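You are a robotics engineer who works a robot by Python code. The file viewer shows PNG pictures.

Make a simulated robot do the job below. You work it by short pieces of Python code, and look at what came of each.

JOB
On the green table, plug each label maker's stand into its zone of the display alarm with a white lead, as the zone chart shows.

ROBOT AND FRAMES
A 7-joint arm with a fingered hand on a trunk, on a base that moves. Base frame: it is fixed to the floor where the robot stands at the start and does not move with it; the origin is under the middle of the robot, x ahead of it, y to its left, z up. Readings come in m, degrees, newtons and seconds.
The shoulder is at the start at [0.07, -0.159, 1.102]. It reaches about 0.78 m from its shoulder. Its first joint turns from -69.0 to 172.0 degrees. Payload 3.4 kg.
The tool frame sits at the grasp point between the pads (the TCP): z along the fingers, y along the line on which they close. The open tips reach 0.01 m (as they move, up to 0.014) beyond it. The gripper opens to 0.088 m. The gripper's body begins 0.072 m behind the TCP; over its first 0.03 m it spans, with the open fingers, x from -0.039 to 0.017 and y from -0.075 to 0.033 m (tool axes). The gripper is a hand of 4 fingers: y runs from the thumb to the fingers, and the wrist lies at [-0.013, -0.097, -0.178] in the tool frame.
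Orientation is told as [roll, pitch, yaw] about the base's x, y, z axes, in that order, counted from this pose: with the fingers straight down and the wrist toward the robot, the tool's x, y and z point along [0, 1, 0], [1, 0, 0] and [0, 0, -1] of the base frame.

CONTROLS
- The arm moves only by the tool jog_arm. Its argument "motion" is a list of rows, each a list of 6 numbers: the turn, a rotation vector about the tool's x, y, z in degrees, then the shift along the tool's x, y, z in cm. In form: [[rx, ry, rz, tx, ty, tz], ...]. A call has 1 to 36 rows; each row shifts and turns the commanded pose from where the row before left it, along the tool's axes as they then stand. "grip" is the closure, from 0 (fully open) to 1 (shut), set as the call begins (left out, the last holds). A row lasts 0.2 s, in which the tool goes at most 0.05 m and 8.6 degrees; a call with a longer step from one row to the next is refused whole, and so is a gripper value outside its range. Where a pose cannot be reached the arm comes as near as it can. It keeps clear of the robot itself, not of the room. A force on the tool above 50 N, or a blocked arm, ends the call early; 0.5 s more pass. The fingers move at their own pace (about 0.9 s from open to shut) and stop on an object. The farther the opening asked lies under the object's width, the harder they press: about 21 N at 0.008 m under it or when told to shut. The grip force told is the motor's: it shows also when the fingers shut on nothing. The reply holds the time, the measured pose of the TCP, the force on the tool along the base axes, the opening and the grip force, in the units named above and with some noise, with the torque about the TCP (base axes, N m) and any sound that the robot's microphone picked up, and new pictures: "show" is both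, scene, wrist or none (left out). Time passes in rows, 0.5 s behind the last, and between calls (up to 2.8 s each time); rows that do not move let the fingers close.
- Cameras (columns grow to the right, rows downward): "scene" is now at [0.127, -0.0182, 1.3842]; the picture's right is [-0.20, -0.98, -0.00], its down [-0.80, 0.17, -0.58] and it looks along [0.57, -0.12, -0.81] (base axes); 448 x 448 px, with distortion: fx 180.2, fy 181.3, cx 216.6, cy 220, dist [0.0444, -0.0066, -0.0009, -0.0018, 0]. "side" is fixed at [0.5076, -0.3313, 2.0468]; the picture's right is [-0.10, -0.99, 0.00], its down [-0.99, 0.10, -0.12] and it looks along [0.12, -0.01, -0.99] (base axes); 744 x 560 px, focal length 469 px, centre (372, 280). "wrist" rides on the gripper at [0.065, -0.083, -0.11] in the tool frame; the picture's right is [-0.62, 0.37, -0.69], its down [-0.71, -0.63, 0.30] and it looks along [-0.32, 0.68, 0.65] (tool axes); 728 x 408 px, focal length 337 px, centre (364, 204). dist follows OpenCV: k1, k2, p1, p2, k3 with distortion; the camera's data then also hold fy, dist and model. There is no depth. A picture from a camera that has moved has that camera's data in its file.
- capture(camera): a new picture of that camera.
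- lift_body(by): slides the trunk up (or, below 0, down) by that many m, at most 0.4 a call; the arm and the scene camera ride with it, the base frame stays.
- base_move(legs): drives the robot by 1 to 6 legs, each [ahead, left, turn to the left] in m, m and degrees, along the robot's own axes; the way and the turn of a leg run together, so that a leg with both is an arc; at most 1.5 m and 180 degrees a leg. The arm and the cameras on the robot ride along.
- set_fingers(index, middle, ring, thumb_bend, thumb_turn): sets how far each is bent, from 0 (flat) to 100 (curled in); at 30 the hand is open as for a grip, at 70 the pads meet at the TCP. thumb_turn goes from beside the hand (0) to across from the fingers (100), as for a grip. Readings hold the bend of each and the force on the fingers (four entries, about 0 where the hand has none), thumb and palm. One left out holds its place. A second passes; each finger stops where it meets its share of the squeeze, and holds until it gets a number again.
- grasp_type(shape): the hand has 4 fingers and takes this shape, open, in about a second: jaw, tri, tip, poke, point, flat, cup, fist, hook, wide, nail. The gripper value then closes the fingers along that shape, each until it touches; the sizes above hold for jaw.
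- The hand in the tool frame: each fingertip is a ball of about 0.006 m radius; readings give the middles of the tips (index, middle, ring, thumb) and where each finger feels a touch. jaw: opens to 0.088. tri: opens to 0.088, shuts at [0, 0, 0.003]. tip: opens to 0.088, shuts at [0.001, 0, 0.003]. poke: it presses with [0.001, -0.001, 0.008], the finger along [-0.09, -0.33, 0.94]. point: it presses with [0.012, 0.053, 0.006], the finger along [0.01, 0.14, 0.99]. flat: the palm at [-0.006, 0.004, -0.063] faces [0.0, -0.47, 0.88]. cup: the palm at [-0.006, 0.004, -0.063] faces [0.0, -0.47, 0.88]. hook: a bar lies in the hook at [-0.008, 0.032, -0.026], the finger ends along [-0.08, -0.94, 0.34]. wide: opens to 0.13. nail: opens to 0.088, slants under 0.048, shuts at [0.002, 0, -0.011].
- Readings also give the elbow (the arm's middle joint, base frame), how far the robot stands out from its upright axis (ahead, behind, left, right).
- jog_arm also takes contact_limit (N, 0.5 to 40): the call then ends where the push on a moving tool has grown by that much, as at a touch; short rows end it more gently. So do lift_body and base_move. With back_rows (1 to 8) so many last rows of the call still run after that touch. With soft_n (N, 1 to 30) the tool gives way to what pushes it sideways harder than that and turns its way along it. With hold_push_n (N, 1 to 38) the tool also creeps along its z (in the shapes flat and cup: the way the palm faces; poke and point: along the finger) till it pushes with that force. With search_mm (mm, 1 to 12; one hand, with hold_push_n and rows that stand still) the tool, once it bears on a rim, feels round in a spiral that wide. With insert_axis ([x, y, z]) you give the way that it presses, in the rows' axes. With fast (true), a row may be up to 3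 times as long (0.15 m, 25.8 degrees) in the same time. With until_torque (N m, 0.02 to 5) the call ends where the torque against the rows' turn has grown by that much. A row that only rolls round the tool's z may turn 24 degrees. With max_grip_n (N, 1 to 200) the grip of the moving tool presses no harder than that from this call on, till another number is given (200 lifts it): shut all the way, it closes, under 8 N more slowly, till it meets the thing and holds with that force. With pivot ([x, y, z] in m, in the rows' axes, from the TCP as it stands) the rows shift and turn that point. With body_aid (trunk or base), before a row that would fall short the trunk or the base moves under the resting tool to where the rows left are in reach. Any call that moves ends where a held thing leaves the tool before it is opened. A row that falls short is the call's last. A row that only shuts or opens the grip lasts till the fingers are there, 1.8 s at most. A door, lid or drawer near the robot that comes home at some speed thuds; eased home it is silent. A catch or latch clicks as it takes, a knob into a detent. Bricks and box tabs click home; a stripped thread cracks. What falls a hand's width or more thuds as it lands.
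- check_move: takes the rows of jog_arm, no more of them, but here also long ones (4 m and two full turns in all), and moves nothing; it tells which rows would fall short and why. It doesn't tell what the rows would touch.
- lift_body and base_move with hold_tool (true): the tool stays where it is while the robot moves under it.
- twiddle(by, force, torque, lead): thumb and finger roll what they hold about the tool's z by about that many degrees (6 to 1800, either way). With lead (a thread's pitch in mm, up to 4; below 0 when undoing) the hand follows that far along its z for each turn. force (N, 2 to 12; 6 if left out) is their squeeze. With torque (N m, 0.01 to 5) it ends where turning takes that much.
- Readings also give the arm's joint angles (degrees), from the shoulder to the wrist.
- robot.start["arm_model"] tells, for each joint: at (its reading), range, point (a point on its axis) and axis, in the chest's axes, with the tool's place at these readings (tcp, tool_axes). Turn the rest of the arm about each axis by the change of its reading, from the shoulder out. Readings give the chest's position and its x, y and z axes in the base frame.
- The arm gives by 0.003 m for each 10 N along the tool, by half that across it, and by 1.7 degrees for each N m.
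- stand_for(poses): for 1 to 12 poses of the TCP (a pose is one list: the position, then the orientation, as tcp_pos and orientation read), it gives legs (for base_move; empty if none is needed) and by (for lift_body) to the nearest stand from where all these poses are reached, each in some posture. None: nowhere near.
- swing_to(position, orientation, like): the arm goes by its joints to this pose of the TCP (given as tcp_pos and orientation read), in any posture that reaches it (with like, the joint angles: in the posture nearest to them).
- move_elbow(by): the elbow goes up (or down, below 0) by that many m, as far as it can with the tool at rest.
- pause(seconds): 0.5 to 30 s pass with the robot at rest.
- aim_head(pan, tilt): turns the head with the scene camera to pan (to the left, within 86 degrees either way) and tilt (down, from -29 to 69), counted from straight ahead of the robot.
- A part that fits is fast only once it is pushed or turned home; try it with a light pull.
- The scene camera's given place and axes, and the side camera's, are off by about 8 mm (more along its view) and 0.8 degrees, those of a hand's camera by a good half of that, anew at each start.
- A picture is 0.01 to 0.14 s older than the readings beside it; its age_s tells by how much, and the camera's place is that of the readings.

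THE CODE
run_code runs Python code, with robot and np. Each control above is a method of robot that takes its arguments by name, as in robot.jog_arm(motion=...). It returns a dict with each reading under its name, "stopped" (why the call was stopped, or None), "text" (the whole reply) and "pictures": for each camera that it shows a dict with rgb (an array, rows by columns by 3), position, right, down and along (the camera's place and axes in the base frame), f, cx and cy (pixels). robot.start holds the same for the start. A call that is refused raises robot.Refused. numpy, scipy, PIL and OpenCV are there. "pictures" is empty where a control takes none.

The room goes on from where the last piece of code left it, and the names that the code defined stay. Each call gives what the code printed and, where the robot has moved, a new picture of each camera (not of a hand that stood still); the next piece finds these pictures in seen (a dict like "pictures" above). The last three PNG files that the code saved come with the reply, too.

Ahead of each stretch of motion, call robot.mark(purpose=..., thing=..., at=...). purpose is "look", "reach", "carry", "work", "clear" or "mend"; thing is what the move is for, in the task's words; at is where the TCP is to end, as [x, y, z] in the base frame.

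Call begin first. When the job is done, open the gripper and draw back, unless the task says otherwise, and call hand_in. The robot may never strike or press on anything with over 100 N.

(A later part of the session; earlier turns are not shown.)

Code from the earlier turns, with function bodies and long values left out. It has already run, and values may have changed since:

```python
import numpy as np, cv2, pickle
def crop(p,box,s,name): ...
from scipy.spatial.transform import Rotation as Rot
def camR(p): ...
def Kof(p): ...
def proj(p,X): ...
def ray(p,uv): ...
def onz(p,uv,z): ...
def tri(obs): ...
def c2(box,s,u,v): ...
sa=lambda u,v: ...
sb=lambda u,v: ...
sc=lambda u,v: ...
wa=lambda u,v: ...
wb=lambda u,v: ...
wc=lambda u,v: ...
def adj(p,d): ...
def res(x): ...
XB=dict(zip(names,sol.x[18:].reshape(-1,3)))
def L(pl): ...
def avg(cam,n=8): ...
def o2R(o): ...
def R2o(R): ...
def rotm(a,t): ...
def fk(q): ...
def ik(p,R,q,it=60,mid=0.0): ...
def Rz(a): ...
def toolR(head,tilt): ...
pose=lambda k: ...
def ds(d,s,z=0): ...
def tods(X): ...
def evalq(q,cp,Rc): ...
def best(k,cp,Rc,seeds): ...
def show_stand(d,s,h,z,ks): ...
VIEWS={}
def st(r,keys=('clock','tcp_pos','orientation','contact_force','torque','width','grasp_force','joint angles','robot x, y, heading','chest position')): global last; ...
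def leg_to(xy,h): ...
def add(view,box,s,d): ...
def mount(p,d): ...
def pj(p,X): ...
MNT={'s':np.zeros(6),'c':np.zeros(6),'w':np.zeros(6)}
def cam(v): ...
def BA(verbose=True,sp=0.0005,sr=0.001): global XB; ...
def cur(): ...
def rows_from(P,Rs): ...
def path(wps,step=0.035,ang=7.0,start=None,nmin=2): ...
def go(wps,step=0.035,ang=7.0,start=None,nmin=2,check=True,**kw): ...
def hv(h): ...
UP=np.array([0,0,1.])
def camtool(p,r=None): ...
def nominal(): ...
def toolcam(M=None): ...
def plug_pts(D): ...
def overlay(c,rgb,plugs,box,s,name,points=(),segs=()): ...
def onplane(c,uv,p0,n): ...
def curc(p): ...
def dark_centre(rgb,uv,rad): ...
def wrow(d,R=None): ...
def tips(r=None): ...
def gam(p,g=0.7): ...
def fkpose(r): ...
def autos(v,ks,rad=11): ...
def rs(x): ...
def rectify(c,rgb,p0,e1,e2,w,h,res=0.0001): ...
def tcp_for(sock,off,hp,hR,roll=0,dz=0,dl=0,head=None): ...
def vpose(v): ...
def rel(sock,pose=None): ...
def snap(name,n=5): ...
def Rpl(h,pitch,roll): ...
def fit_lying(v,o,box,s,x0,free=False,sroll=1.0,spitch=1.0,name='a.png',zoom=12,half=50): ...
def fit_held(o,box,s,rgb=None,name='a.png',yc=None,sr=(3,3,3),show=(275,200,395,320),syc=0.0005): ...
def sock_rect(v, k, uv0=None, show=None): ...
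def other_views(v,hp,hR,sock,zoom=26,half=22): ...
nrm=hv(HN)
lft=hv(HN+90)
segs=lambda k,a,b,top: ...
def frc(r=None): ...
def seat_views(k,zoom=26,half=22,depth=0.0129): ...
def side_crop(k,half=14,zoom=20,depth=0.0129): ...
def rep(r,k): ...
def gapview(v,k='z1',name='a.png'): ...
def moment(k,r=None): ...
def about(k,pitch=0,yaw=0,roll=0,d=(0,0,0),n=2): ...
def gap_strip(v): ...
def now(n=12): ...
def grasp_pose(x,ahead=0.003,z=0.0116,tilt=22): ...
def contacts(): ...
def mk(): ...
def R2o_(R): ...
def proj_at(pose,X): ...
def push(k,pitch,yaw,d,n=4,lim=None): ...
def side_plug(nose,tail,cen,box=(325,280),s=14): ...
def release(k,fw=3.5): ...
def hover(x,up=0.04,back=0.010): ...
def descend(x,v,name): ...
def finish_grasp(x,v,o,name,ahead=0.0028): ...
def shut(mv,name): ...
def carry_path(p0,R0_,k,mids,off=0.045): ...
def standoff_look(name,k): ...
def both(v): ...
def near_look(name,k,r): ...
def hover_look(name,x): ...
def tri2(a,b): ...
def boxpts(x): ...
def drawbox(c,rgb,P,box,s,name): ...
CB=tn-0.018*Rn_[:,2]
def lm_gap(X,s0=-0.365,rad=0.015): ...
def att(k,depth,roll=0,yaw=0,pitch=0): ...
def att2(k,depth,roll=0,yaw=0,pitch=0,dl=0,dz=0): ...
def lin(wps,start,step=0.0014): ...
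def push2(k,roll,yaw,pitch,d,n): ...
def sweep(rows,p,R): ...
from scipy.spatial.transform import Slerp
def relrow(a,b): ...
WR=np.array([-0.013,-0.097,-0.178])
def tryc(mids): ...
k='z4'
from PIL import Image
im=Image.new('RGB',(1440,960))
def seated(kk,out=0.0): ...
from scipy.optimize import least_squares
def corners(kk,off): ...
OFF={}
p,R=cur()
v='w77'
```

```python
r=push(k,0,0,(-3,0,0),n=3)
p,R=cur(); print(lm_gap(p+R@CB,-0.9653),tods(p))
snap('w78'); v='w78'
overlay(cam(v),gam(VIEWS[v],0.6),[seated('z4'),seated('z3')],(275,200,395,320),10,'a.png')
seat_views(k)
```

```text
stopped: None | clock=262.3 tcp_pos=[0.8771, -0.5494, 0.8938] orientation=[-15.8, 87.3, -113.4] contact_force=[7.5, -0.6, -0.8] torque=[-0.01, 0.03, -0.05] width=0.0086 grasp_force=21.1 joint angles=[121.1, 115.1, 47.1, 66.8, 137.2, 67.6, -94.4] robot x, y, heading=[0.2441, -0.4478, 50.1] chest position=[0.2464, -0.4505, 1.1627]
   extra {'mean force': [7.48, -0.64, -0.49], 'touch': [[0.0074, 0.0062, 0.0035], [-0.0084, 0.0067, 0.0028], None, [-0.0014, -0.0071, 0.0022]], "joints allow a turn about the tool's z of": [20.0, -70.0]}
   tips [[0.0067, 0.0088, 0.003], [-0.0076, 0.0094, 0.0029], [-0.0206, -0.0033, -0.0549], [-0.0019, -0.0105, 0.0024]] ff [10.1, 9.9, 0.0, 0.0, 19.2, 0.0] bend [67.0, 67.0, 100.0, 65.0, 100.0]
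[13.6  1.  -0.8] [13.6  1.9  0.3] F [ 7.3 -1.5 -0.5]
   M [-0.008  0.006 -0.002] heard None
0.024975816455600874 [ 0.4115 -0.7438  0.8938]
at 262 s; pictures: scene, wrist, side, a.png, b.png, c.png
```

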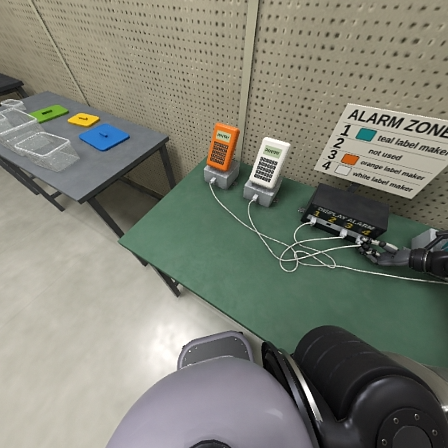

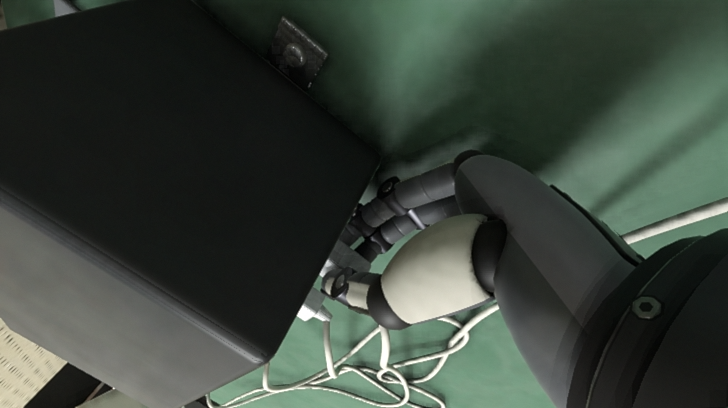

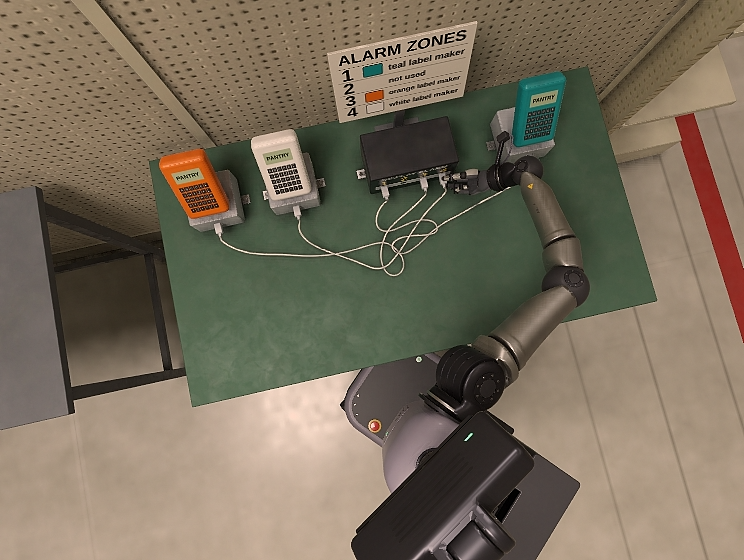

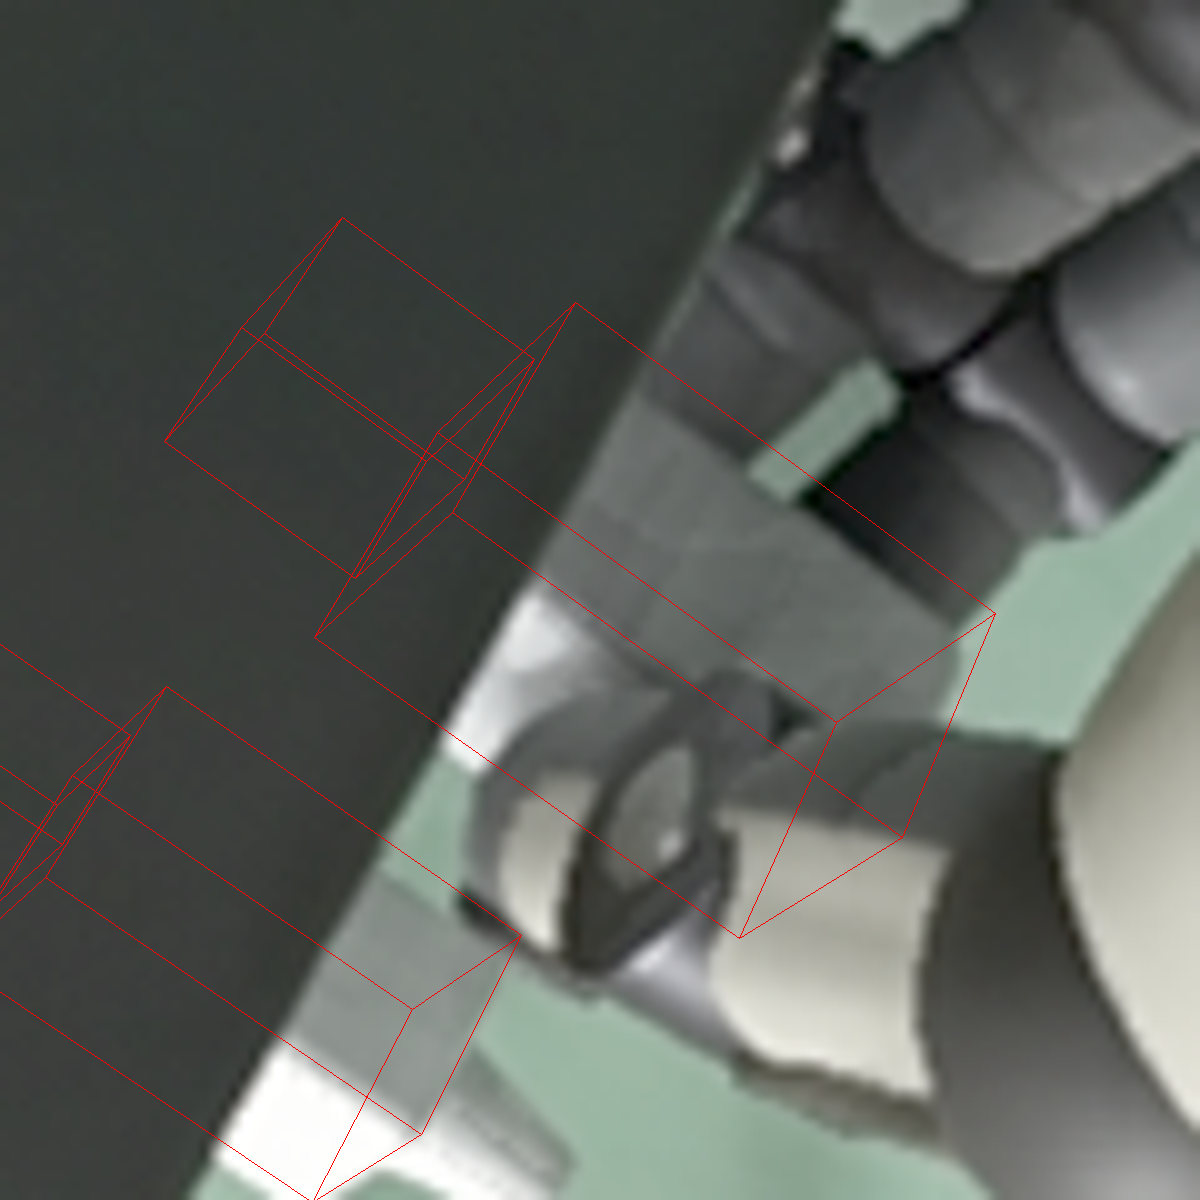

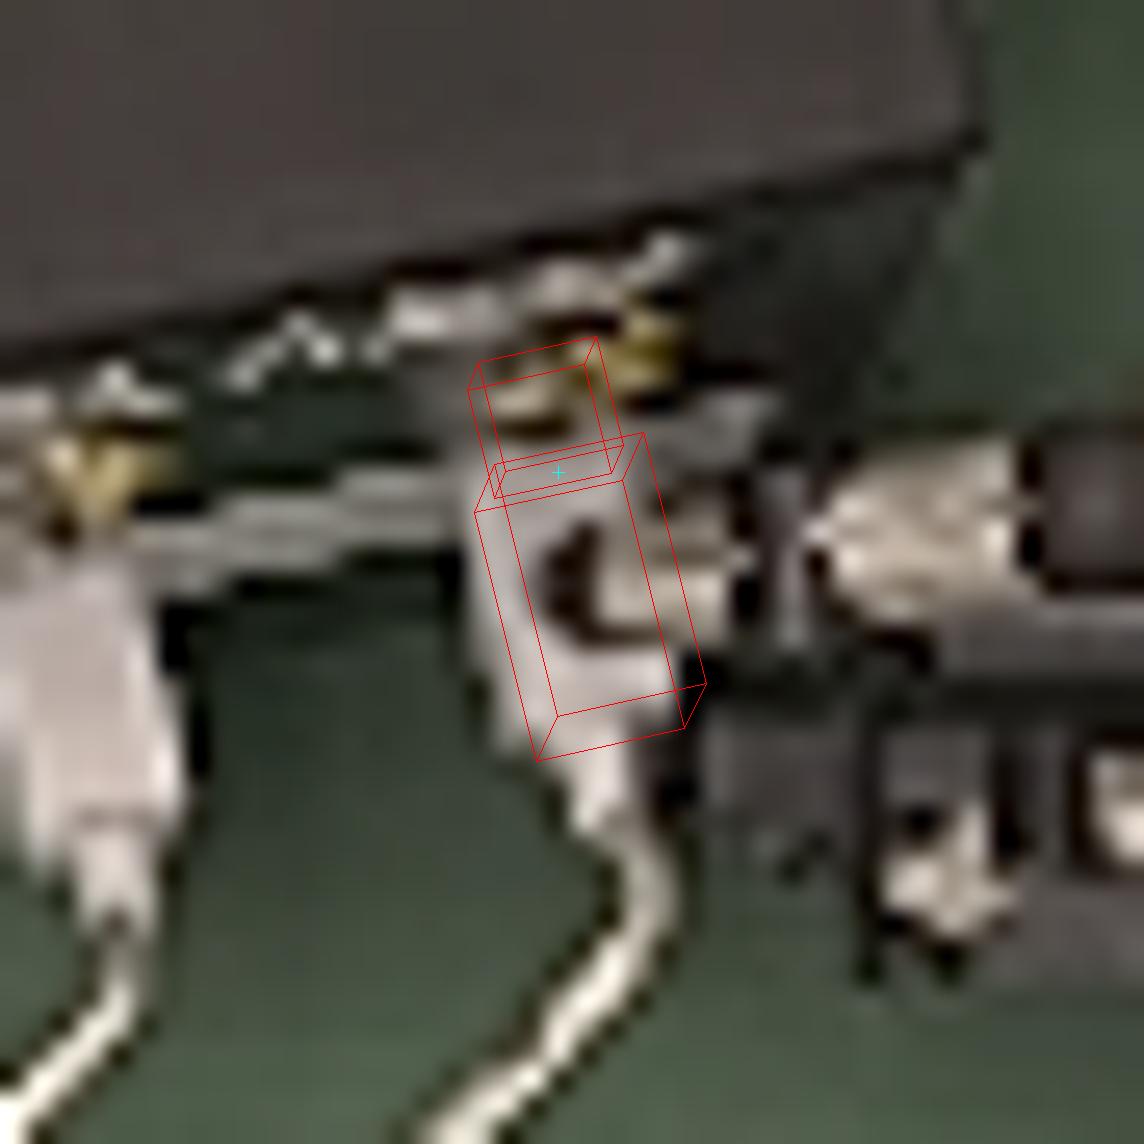

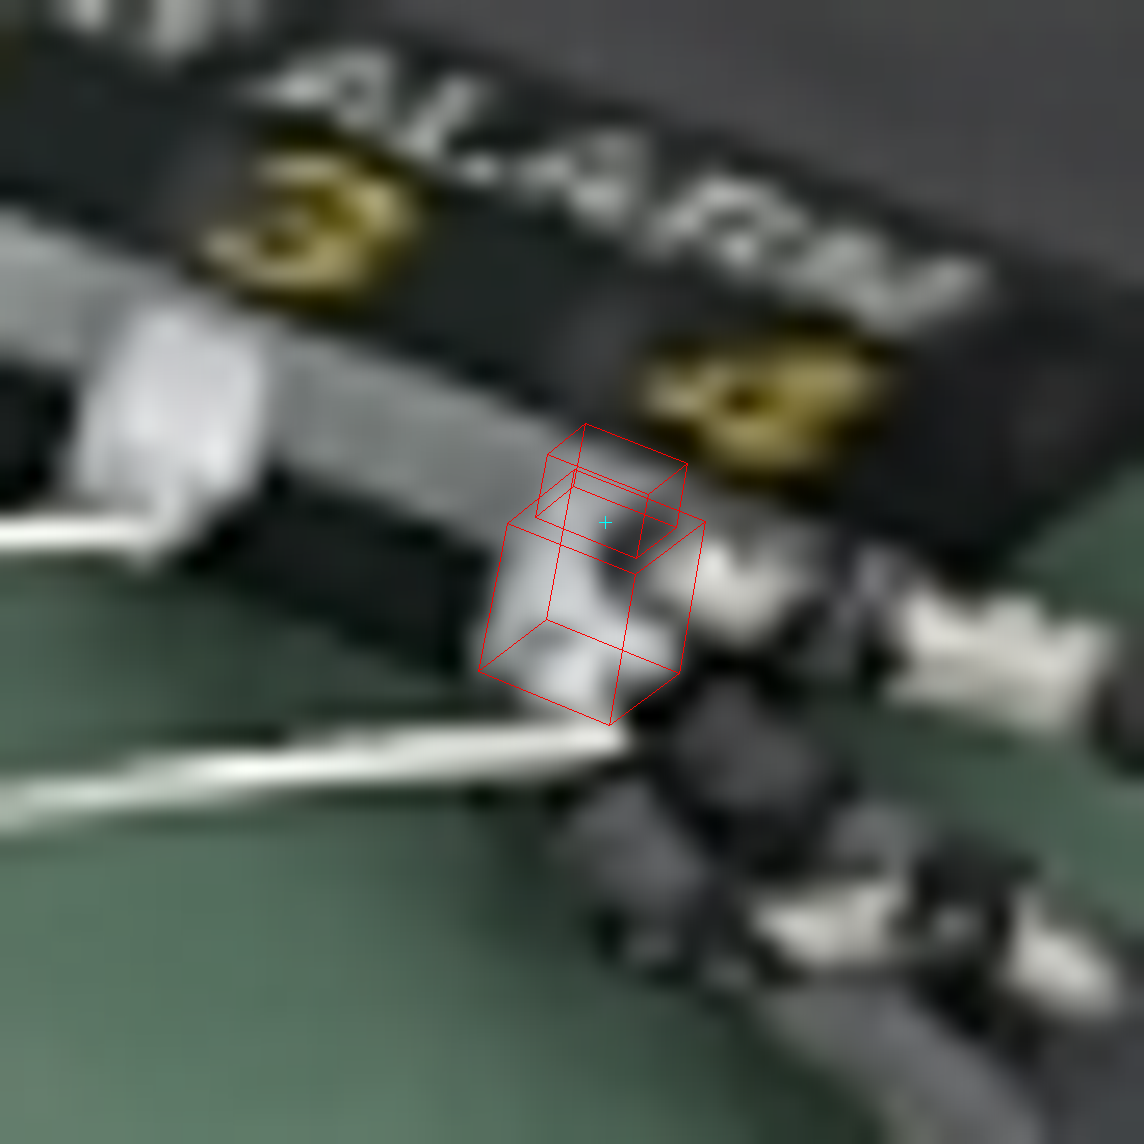

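```python
p0,R0_=cur()
p0=p0+0.001*nrm
wp1=[(p0-0.009*lft-0.003*nrm+0.002*UP,R0_),(p0-0.017*lft-0.018*nrm+0.005*UP,R0_),(p0-0.026*lft-0.05*nrm+0.021*UP,R0_)]
rows1=[wrow(0.0035*nrm),wrow(0.0008*UP)]+path(wp1,0.012,3,(p0,R0_))
gaps=[lm_gap(p+R@CB,-0.9653) for (p,R) in sweep(rows1[2:],p0,R0_)]
print(np.round(gaps,3))
assert min(gaps)>0.012
p1=wp1[-1][0]
robot.mark(purpose='clear',thing="white lead's plug in zone 4",at=[round(float(q_),4) for q_ in p1])
r=st(robot.jog_arm(motion=rows1,grip=0.76))
tips()
snap('w79',8); v='w79'
crop(gam(VIEWS[v],0.6),(185,160,325,300),8,'a.png')
seat_views(k)
```

```text
[0.021 0.016 0.017 0.021 0.027 0.035 0.042 0.046]
stopped: None | clock=264.9 tcp_pos=[0.8293, -0.5824, 0.9174] orientation=[-17.0, 87.2, -114.6] contact_force=[-0.1, 0.7, 0.3] torque=[-0.03, 0.0, 0.02] width=0.0217 grasp_force=0.1 joint angles=[111.5, 126.0, 60.8, 77.8, 132.3, 71.4, -91.7] robot x, y, heading=[0.2441, -0.4479, 50.1] chest position=[0.244, -0.4511, 1.1619]
   extra {"joints allow a turn about the tool's z of": [40.0, -70.0]}
   tips [[0.0082, 0.0153, 0.0028], [-0.0072, 0.0166, 0.003], [-0.0214, -0.0061, -0.0471], [-0.0012, -0.0162, 0.0026]] ff [0.1, 0.0, 0.0, 0.0, 0.0, 0.0] bend [60.0, 60.0, 95.0, 60.0, 100.0]
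at 265 s; pictures: scene, wrist, side, a.png, b.png, c.png
```

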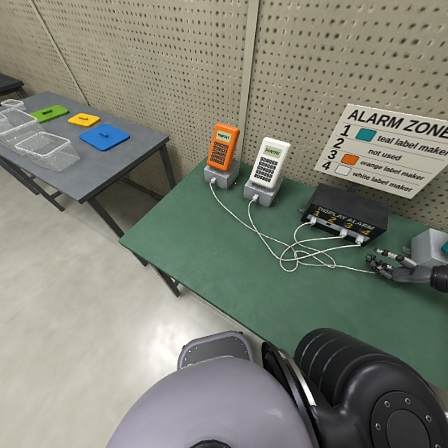

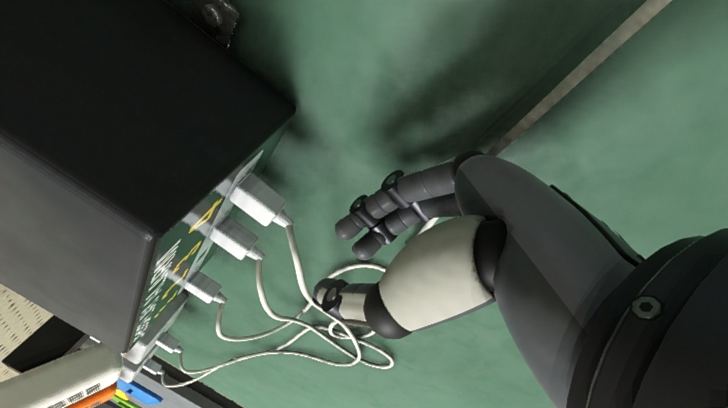

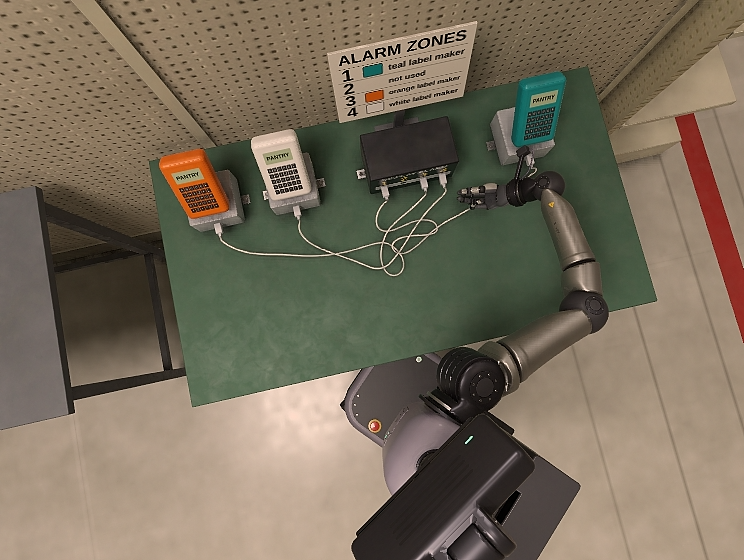

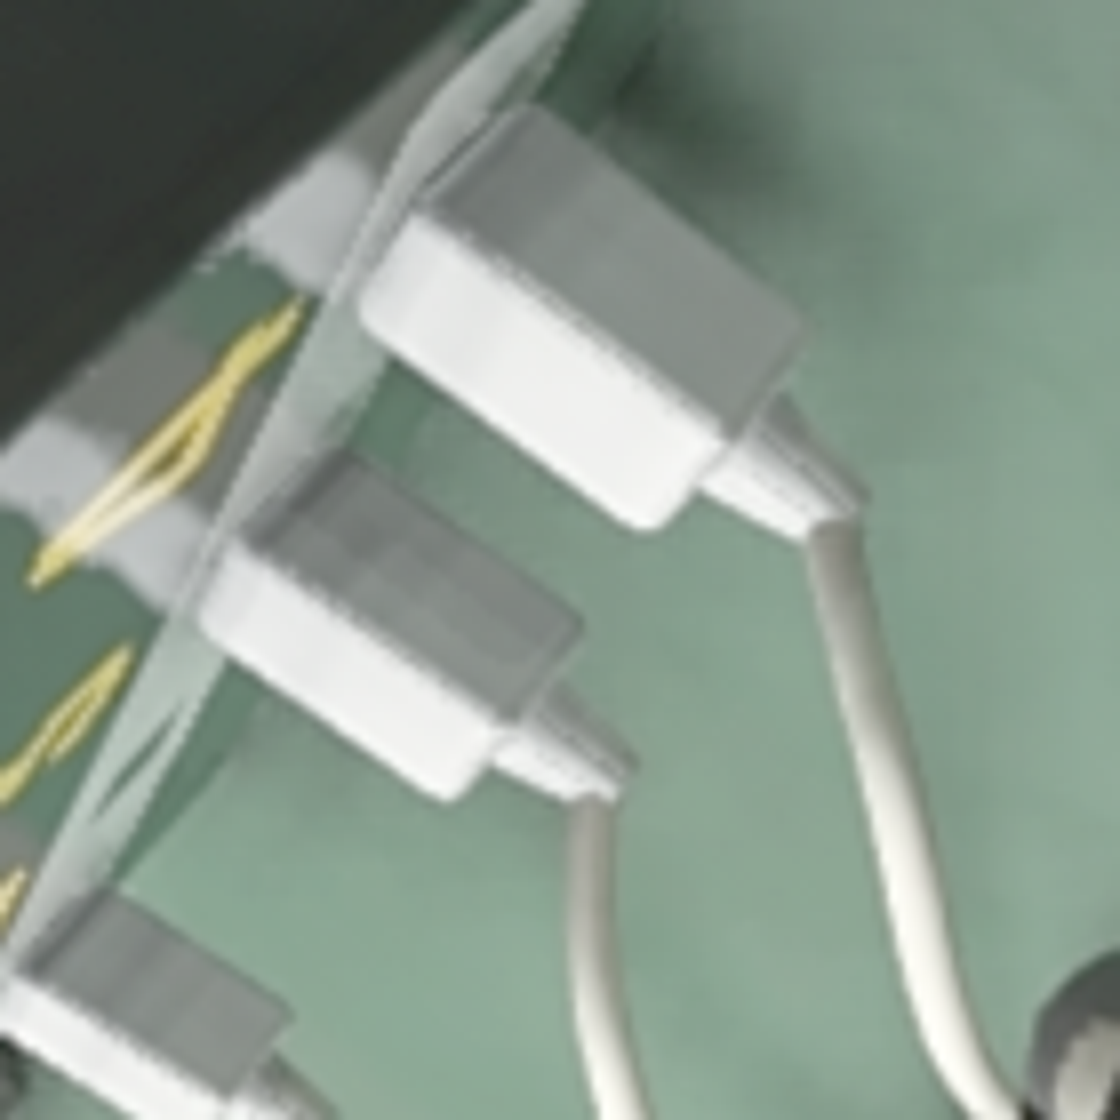

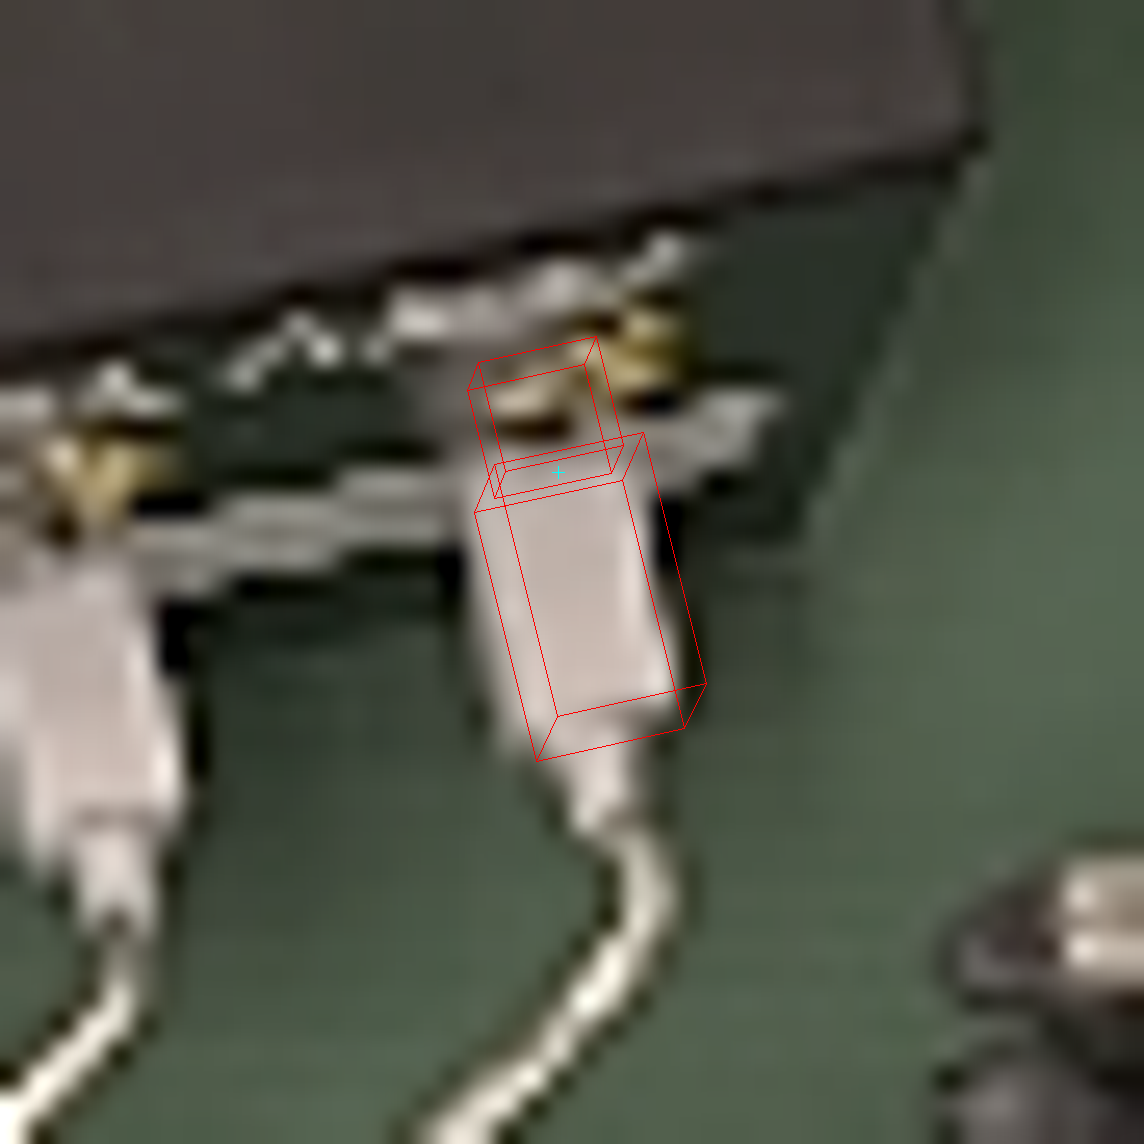

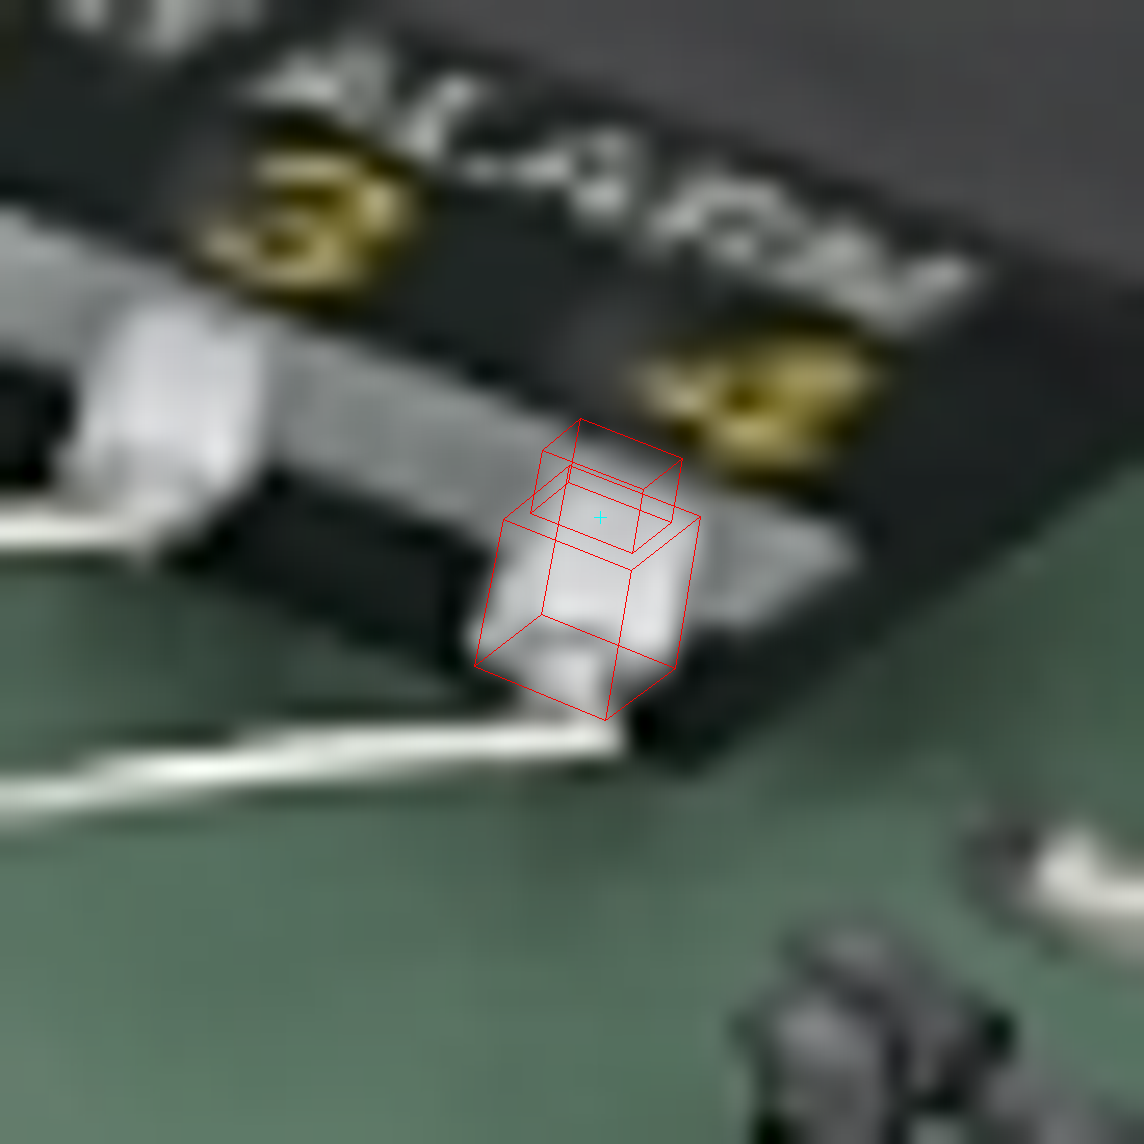

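```python
c=cam(v)
ob={'z4':[(808,330),(730,440),(645,537),(530,97),(418,208),(352,312)],'z3':[(587,625),(512,720),(445,808),(335,448),(255,545),(195,625)]}
for kk in ob:
    uv=np.array(ob[kk])/8+np.array([185,160])-0.5
    f=least_squares(lambda o_: np.r_[(corners(kk,o_).reshape(-1,2)-uv).ravel(),(o_[1])/0.002*0.5],np.zeros(3))
    OFF[kk]=f.x
    print(kk,(f.x*1000).round(2),f.fun.round(1))
print('z4 - z3',((OFF['z4']-OFF['z3'])*1000).round(2))
snap('w80',20)
crop(gam(VIEWS['w80'],0.7),(200,160,280,240),14,'a.png')
overlay(cam('w80'),gam(VIEWS['w80'],0.6),[seated('z4'),seated('z3'),seated('z1')],(180,165,320,305),8,'b.png')
```

```text
z4 [ 0.19  5.52 -3.09] [ 1.7 -1.7 -0.8 -0.1  0.9 -0.2 -0.6  0.  -1.1  0.5  0.1  1.3  1.4]
z3 [ 0.07  6.66 -3.19] [ 1.2 -0.9 -0.9  1.7  1.1 -0.7  0.9 -1.2 -2.2  0.6  0.3  0.3  1.7]
z4 - z3 [ 0.11 -1.14  0.1 ]
at 265 s; pictures: a.png, b.png
```

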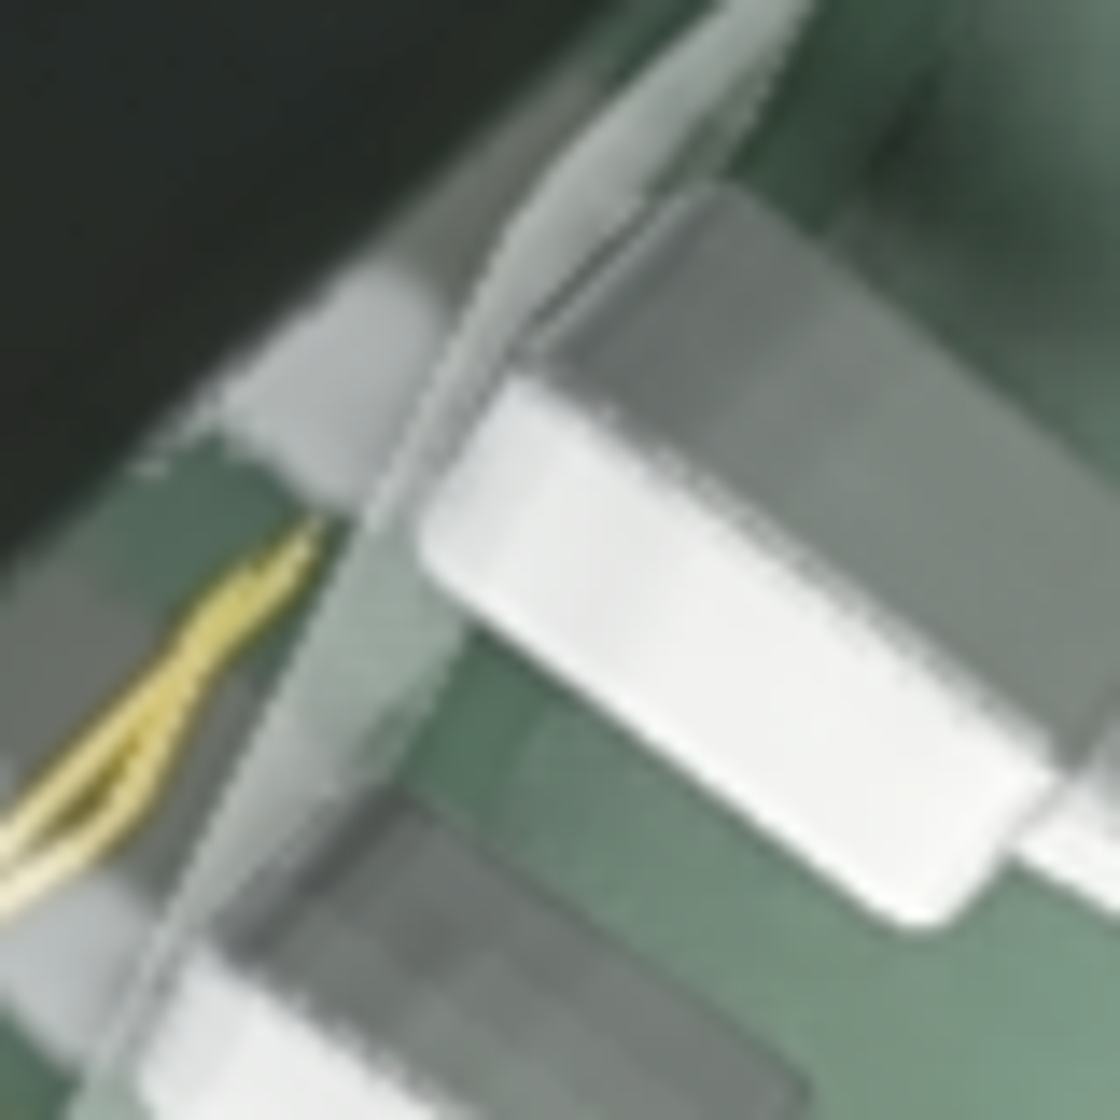

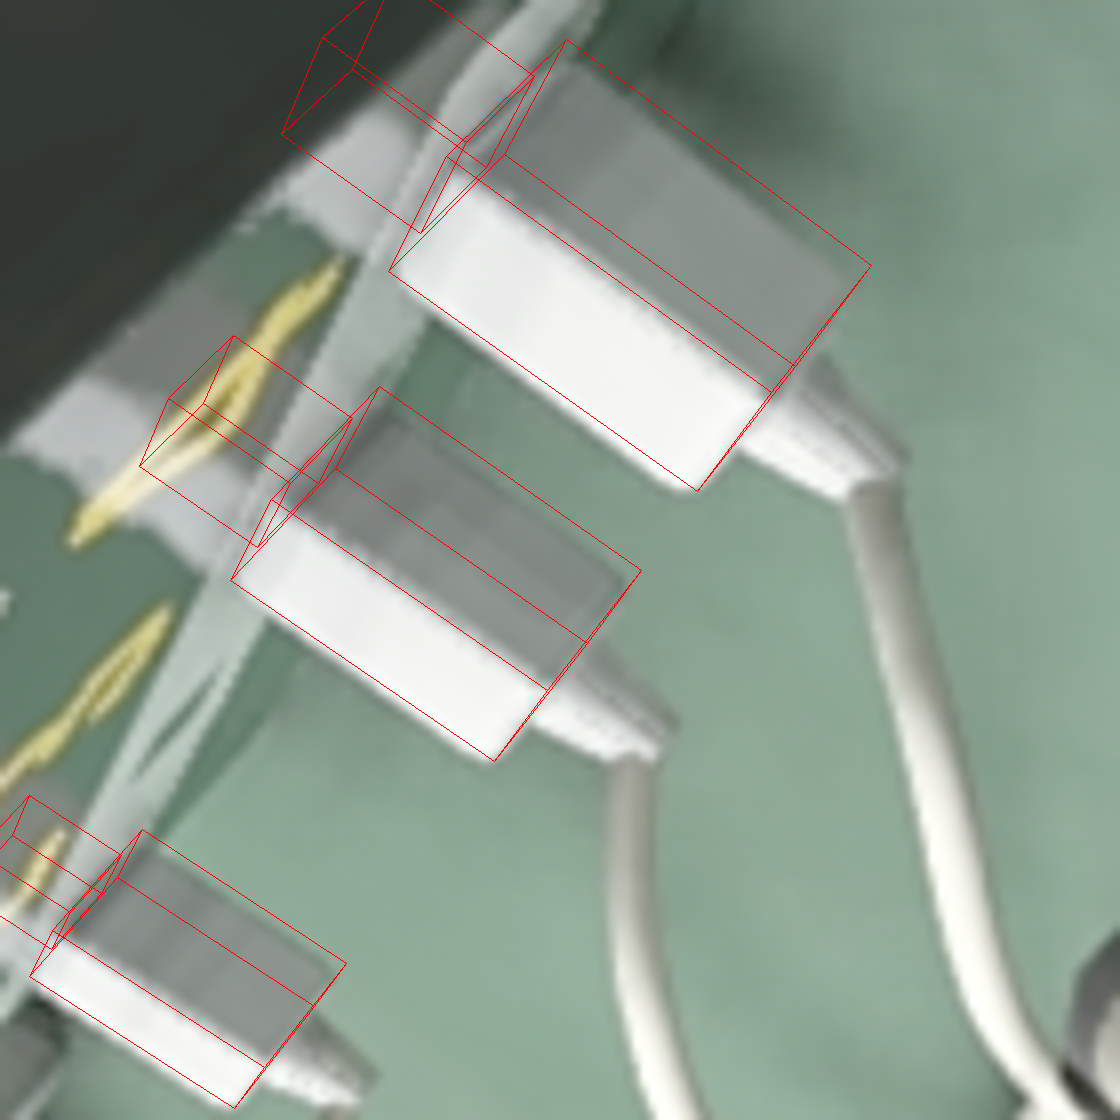

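```python
p1,R0_=cur()
ok=None
for (db,dz,dl,ang) in [(0.10,0.10,0.02,-30),(0.09,0.09,0.02,-30),(0.08,0.09,0.0,-30),(0.07,0.08,0.0,-20)]:
    Rf=Rot.from_rotvec(np.radians(ang)*nrm).as_matrix()@R0_
    pf=p1-db*nrm+dz*UP-dl*lft
    wp2=[(p1-0.03*nrm+0.04*UP-0.003*lft,Slerp([0,1],Rot.from_matrix([R0_,Rf]))(0.25).as_matrix()),(pf,Rf)]
    rows2=path(wp2,0.03,6,(p1,R0_))
    t=robot.check_move(motion=rows2)['text'].split('\n')[0]
    print(db,dz,dl,ang,t)
    if t.startswith('every'): ok=True; break
for (p,R) in sweep(rows2,p1,R0_):
    print(tods(p).round(3),round(lm_gap(p+R@CB,-0.9653),3),tods(p+R@WR).round(3))
assert ok
robot.mark(purpose='clear',thing='the plugged leads and the display alarm',at=[round(float(q_),4) for q_ in pf])
r=st(robot.jog_arm(motion=rows2,grip=0.0))
q3,_=avg('side',12); cs=mount(q3,MNT['s'])
ims=[]
for kk in ['sockO','sockW','sockT','z1','z3','z4']:
    u=np.ravel(pj(cs,XB[kk]-0.01*nrm)).astype(int)
    overlay(cs,gam(q3['rgb'],0.8),[seated(kk)],(u[0]-14,u[1]-14,u[0]+14,u[1]+14),16,'t.png')
    ims.append(Image.open('t.png').copy())
im=Image.new('RGB',(448*3,448*2))
for i,a in enumerate(ims): im.paste(a,(448*(i%3),448*(i//3)))
im.save('a.png')
crop(q3,(140,10,600,300),3,'b.png')
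```

```text
0.1 0.1 0.02 -30 every row is in reach
[ 0.354 -0.771  0.926] 0.06 [ 0.299 -0.933  1.036]
[ 0.342 -0.772  0.943] 0.084 [ 0.287 -0.928  1.061]
[ 0.326 -0.774  0.961] 0.111 [ 0.272 -0.921  1.09 ]
[ 0.311 -0.777  0.977] 0.139 [ 0.256 -0.912  1.119]
[ 0.295 -0.781  0.992] 0.166 [ 0.24  -0.903  1.145]
[ 0.279 -0.785  1.005] 0.192 [ 0.225 -0.893  1.168]
[ 0.266 -0.789  1.014] 0.211 [ 0.212 -0.885  1.184]
[ 0.26  -0.791  1.017] 0.221 [ 0.205 -0.881  1.191]
stopped: None | clock=267.1 tcp_pos=[0.733, -0.6138, 1.0165] orientation=[12.1, 57.6, -85.8] contact_force=[0.6, 0.7, 0.2] torque=[0.01, 0.04, 0.01] width=0.085 grasp_force=0.0 joint angles=[88.0, 146.8, 95.5, 116.5, 109.9, 78.4, -66.7] robot x, y, heading=[0.2441, -0.4479, 50.1] chest position=[0.2436, -0.4511, 1.1614]
   extra {"joints allow a turn about the tool's z of": [180.0, 0.0]}
Traceback (most recent call last):
  File "code172", line 20, in <module>
    overlay(cs,gam(q3['rgb'],0.8),[seated(kk)],(u[0]-14,u[1]-14,u[0]+14,u[1]+14),16,'t.png')
               ~~~^^^^^^^^^^^^^^^
  File "code21", line 5, in gam
    def gam(p,g=0.7): return (255*(p['rgb']/255.)**g).astype(np.uint8)
                                   ~^^^^^^^
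IndexError: only integers, slices (`:`), ellipsis (`...`), numpy.newaxis (`None`) and integer or boolean arrays are valid indices
at 267 s; pictures: scene, wrist, side
```

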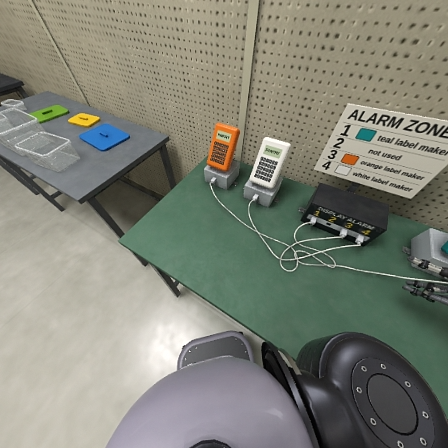

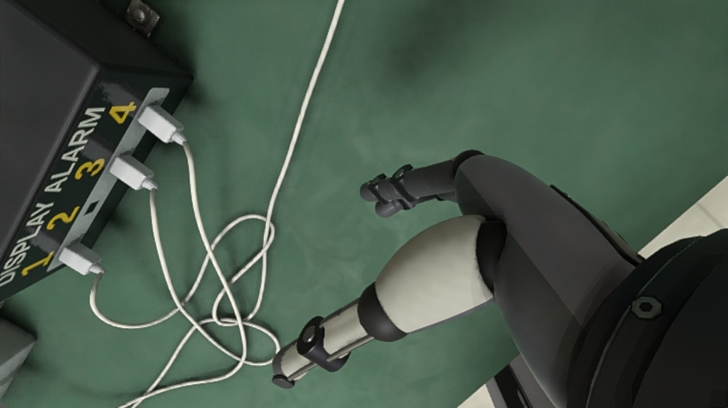

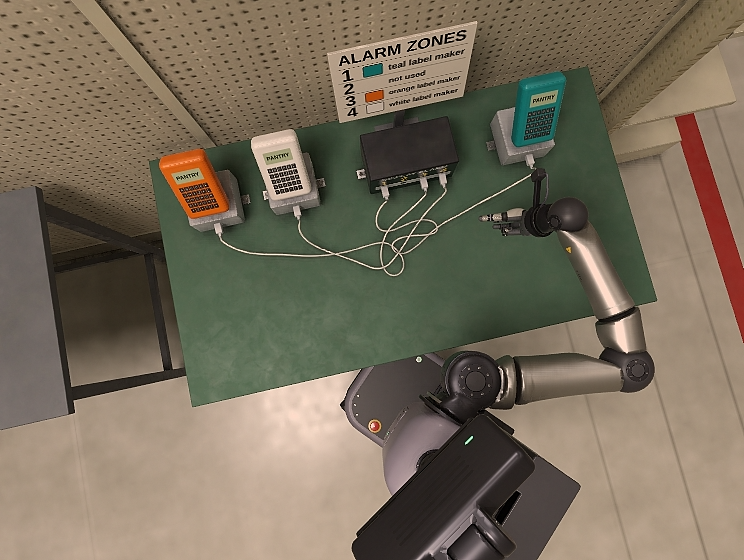

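```python
ims=[]
for kk in ['sockO','sockW','sockT','z1','z3','z4']:
    u=np.ravel(pj(cs,XB[kk]-0.01*nrm)).astype(int)
    overlay(cs,gam(q3,0.8),[seated(kk)],(u[0]-14,u[1]-14,u[0]+14,u[1]+14),16,'t.png')
    ims.append(Image.open('t.png').copy())
im=Image.new('RGB',(448*3,448*2))
for i,a in enumerate(ims): im.paste(a,(448*(i%3),448*(i//3)))
im.save('a.png')
crop(q3,(140,10,600,300),3,'b.png')
snap('w81',8)
crop(gam(VIEWS['w81'],0.8),(0,60,330,408),3,'c.png')
```

```text
at 267 s; pictures: a.png, b.png, c.png
```

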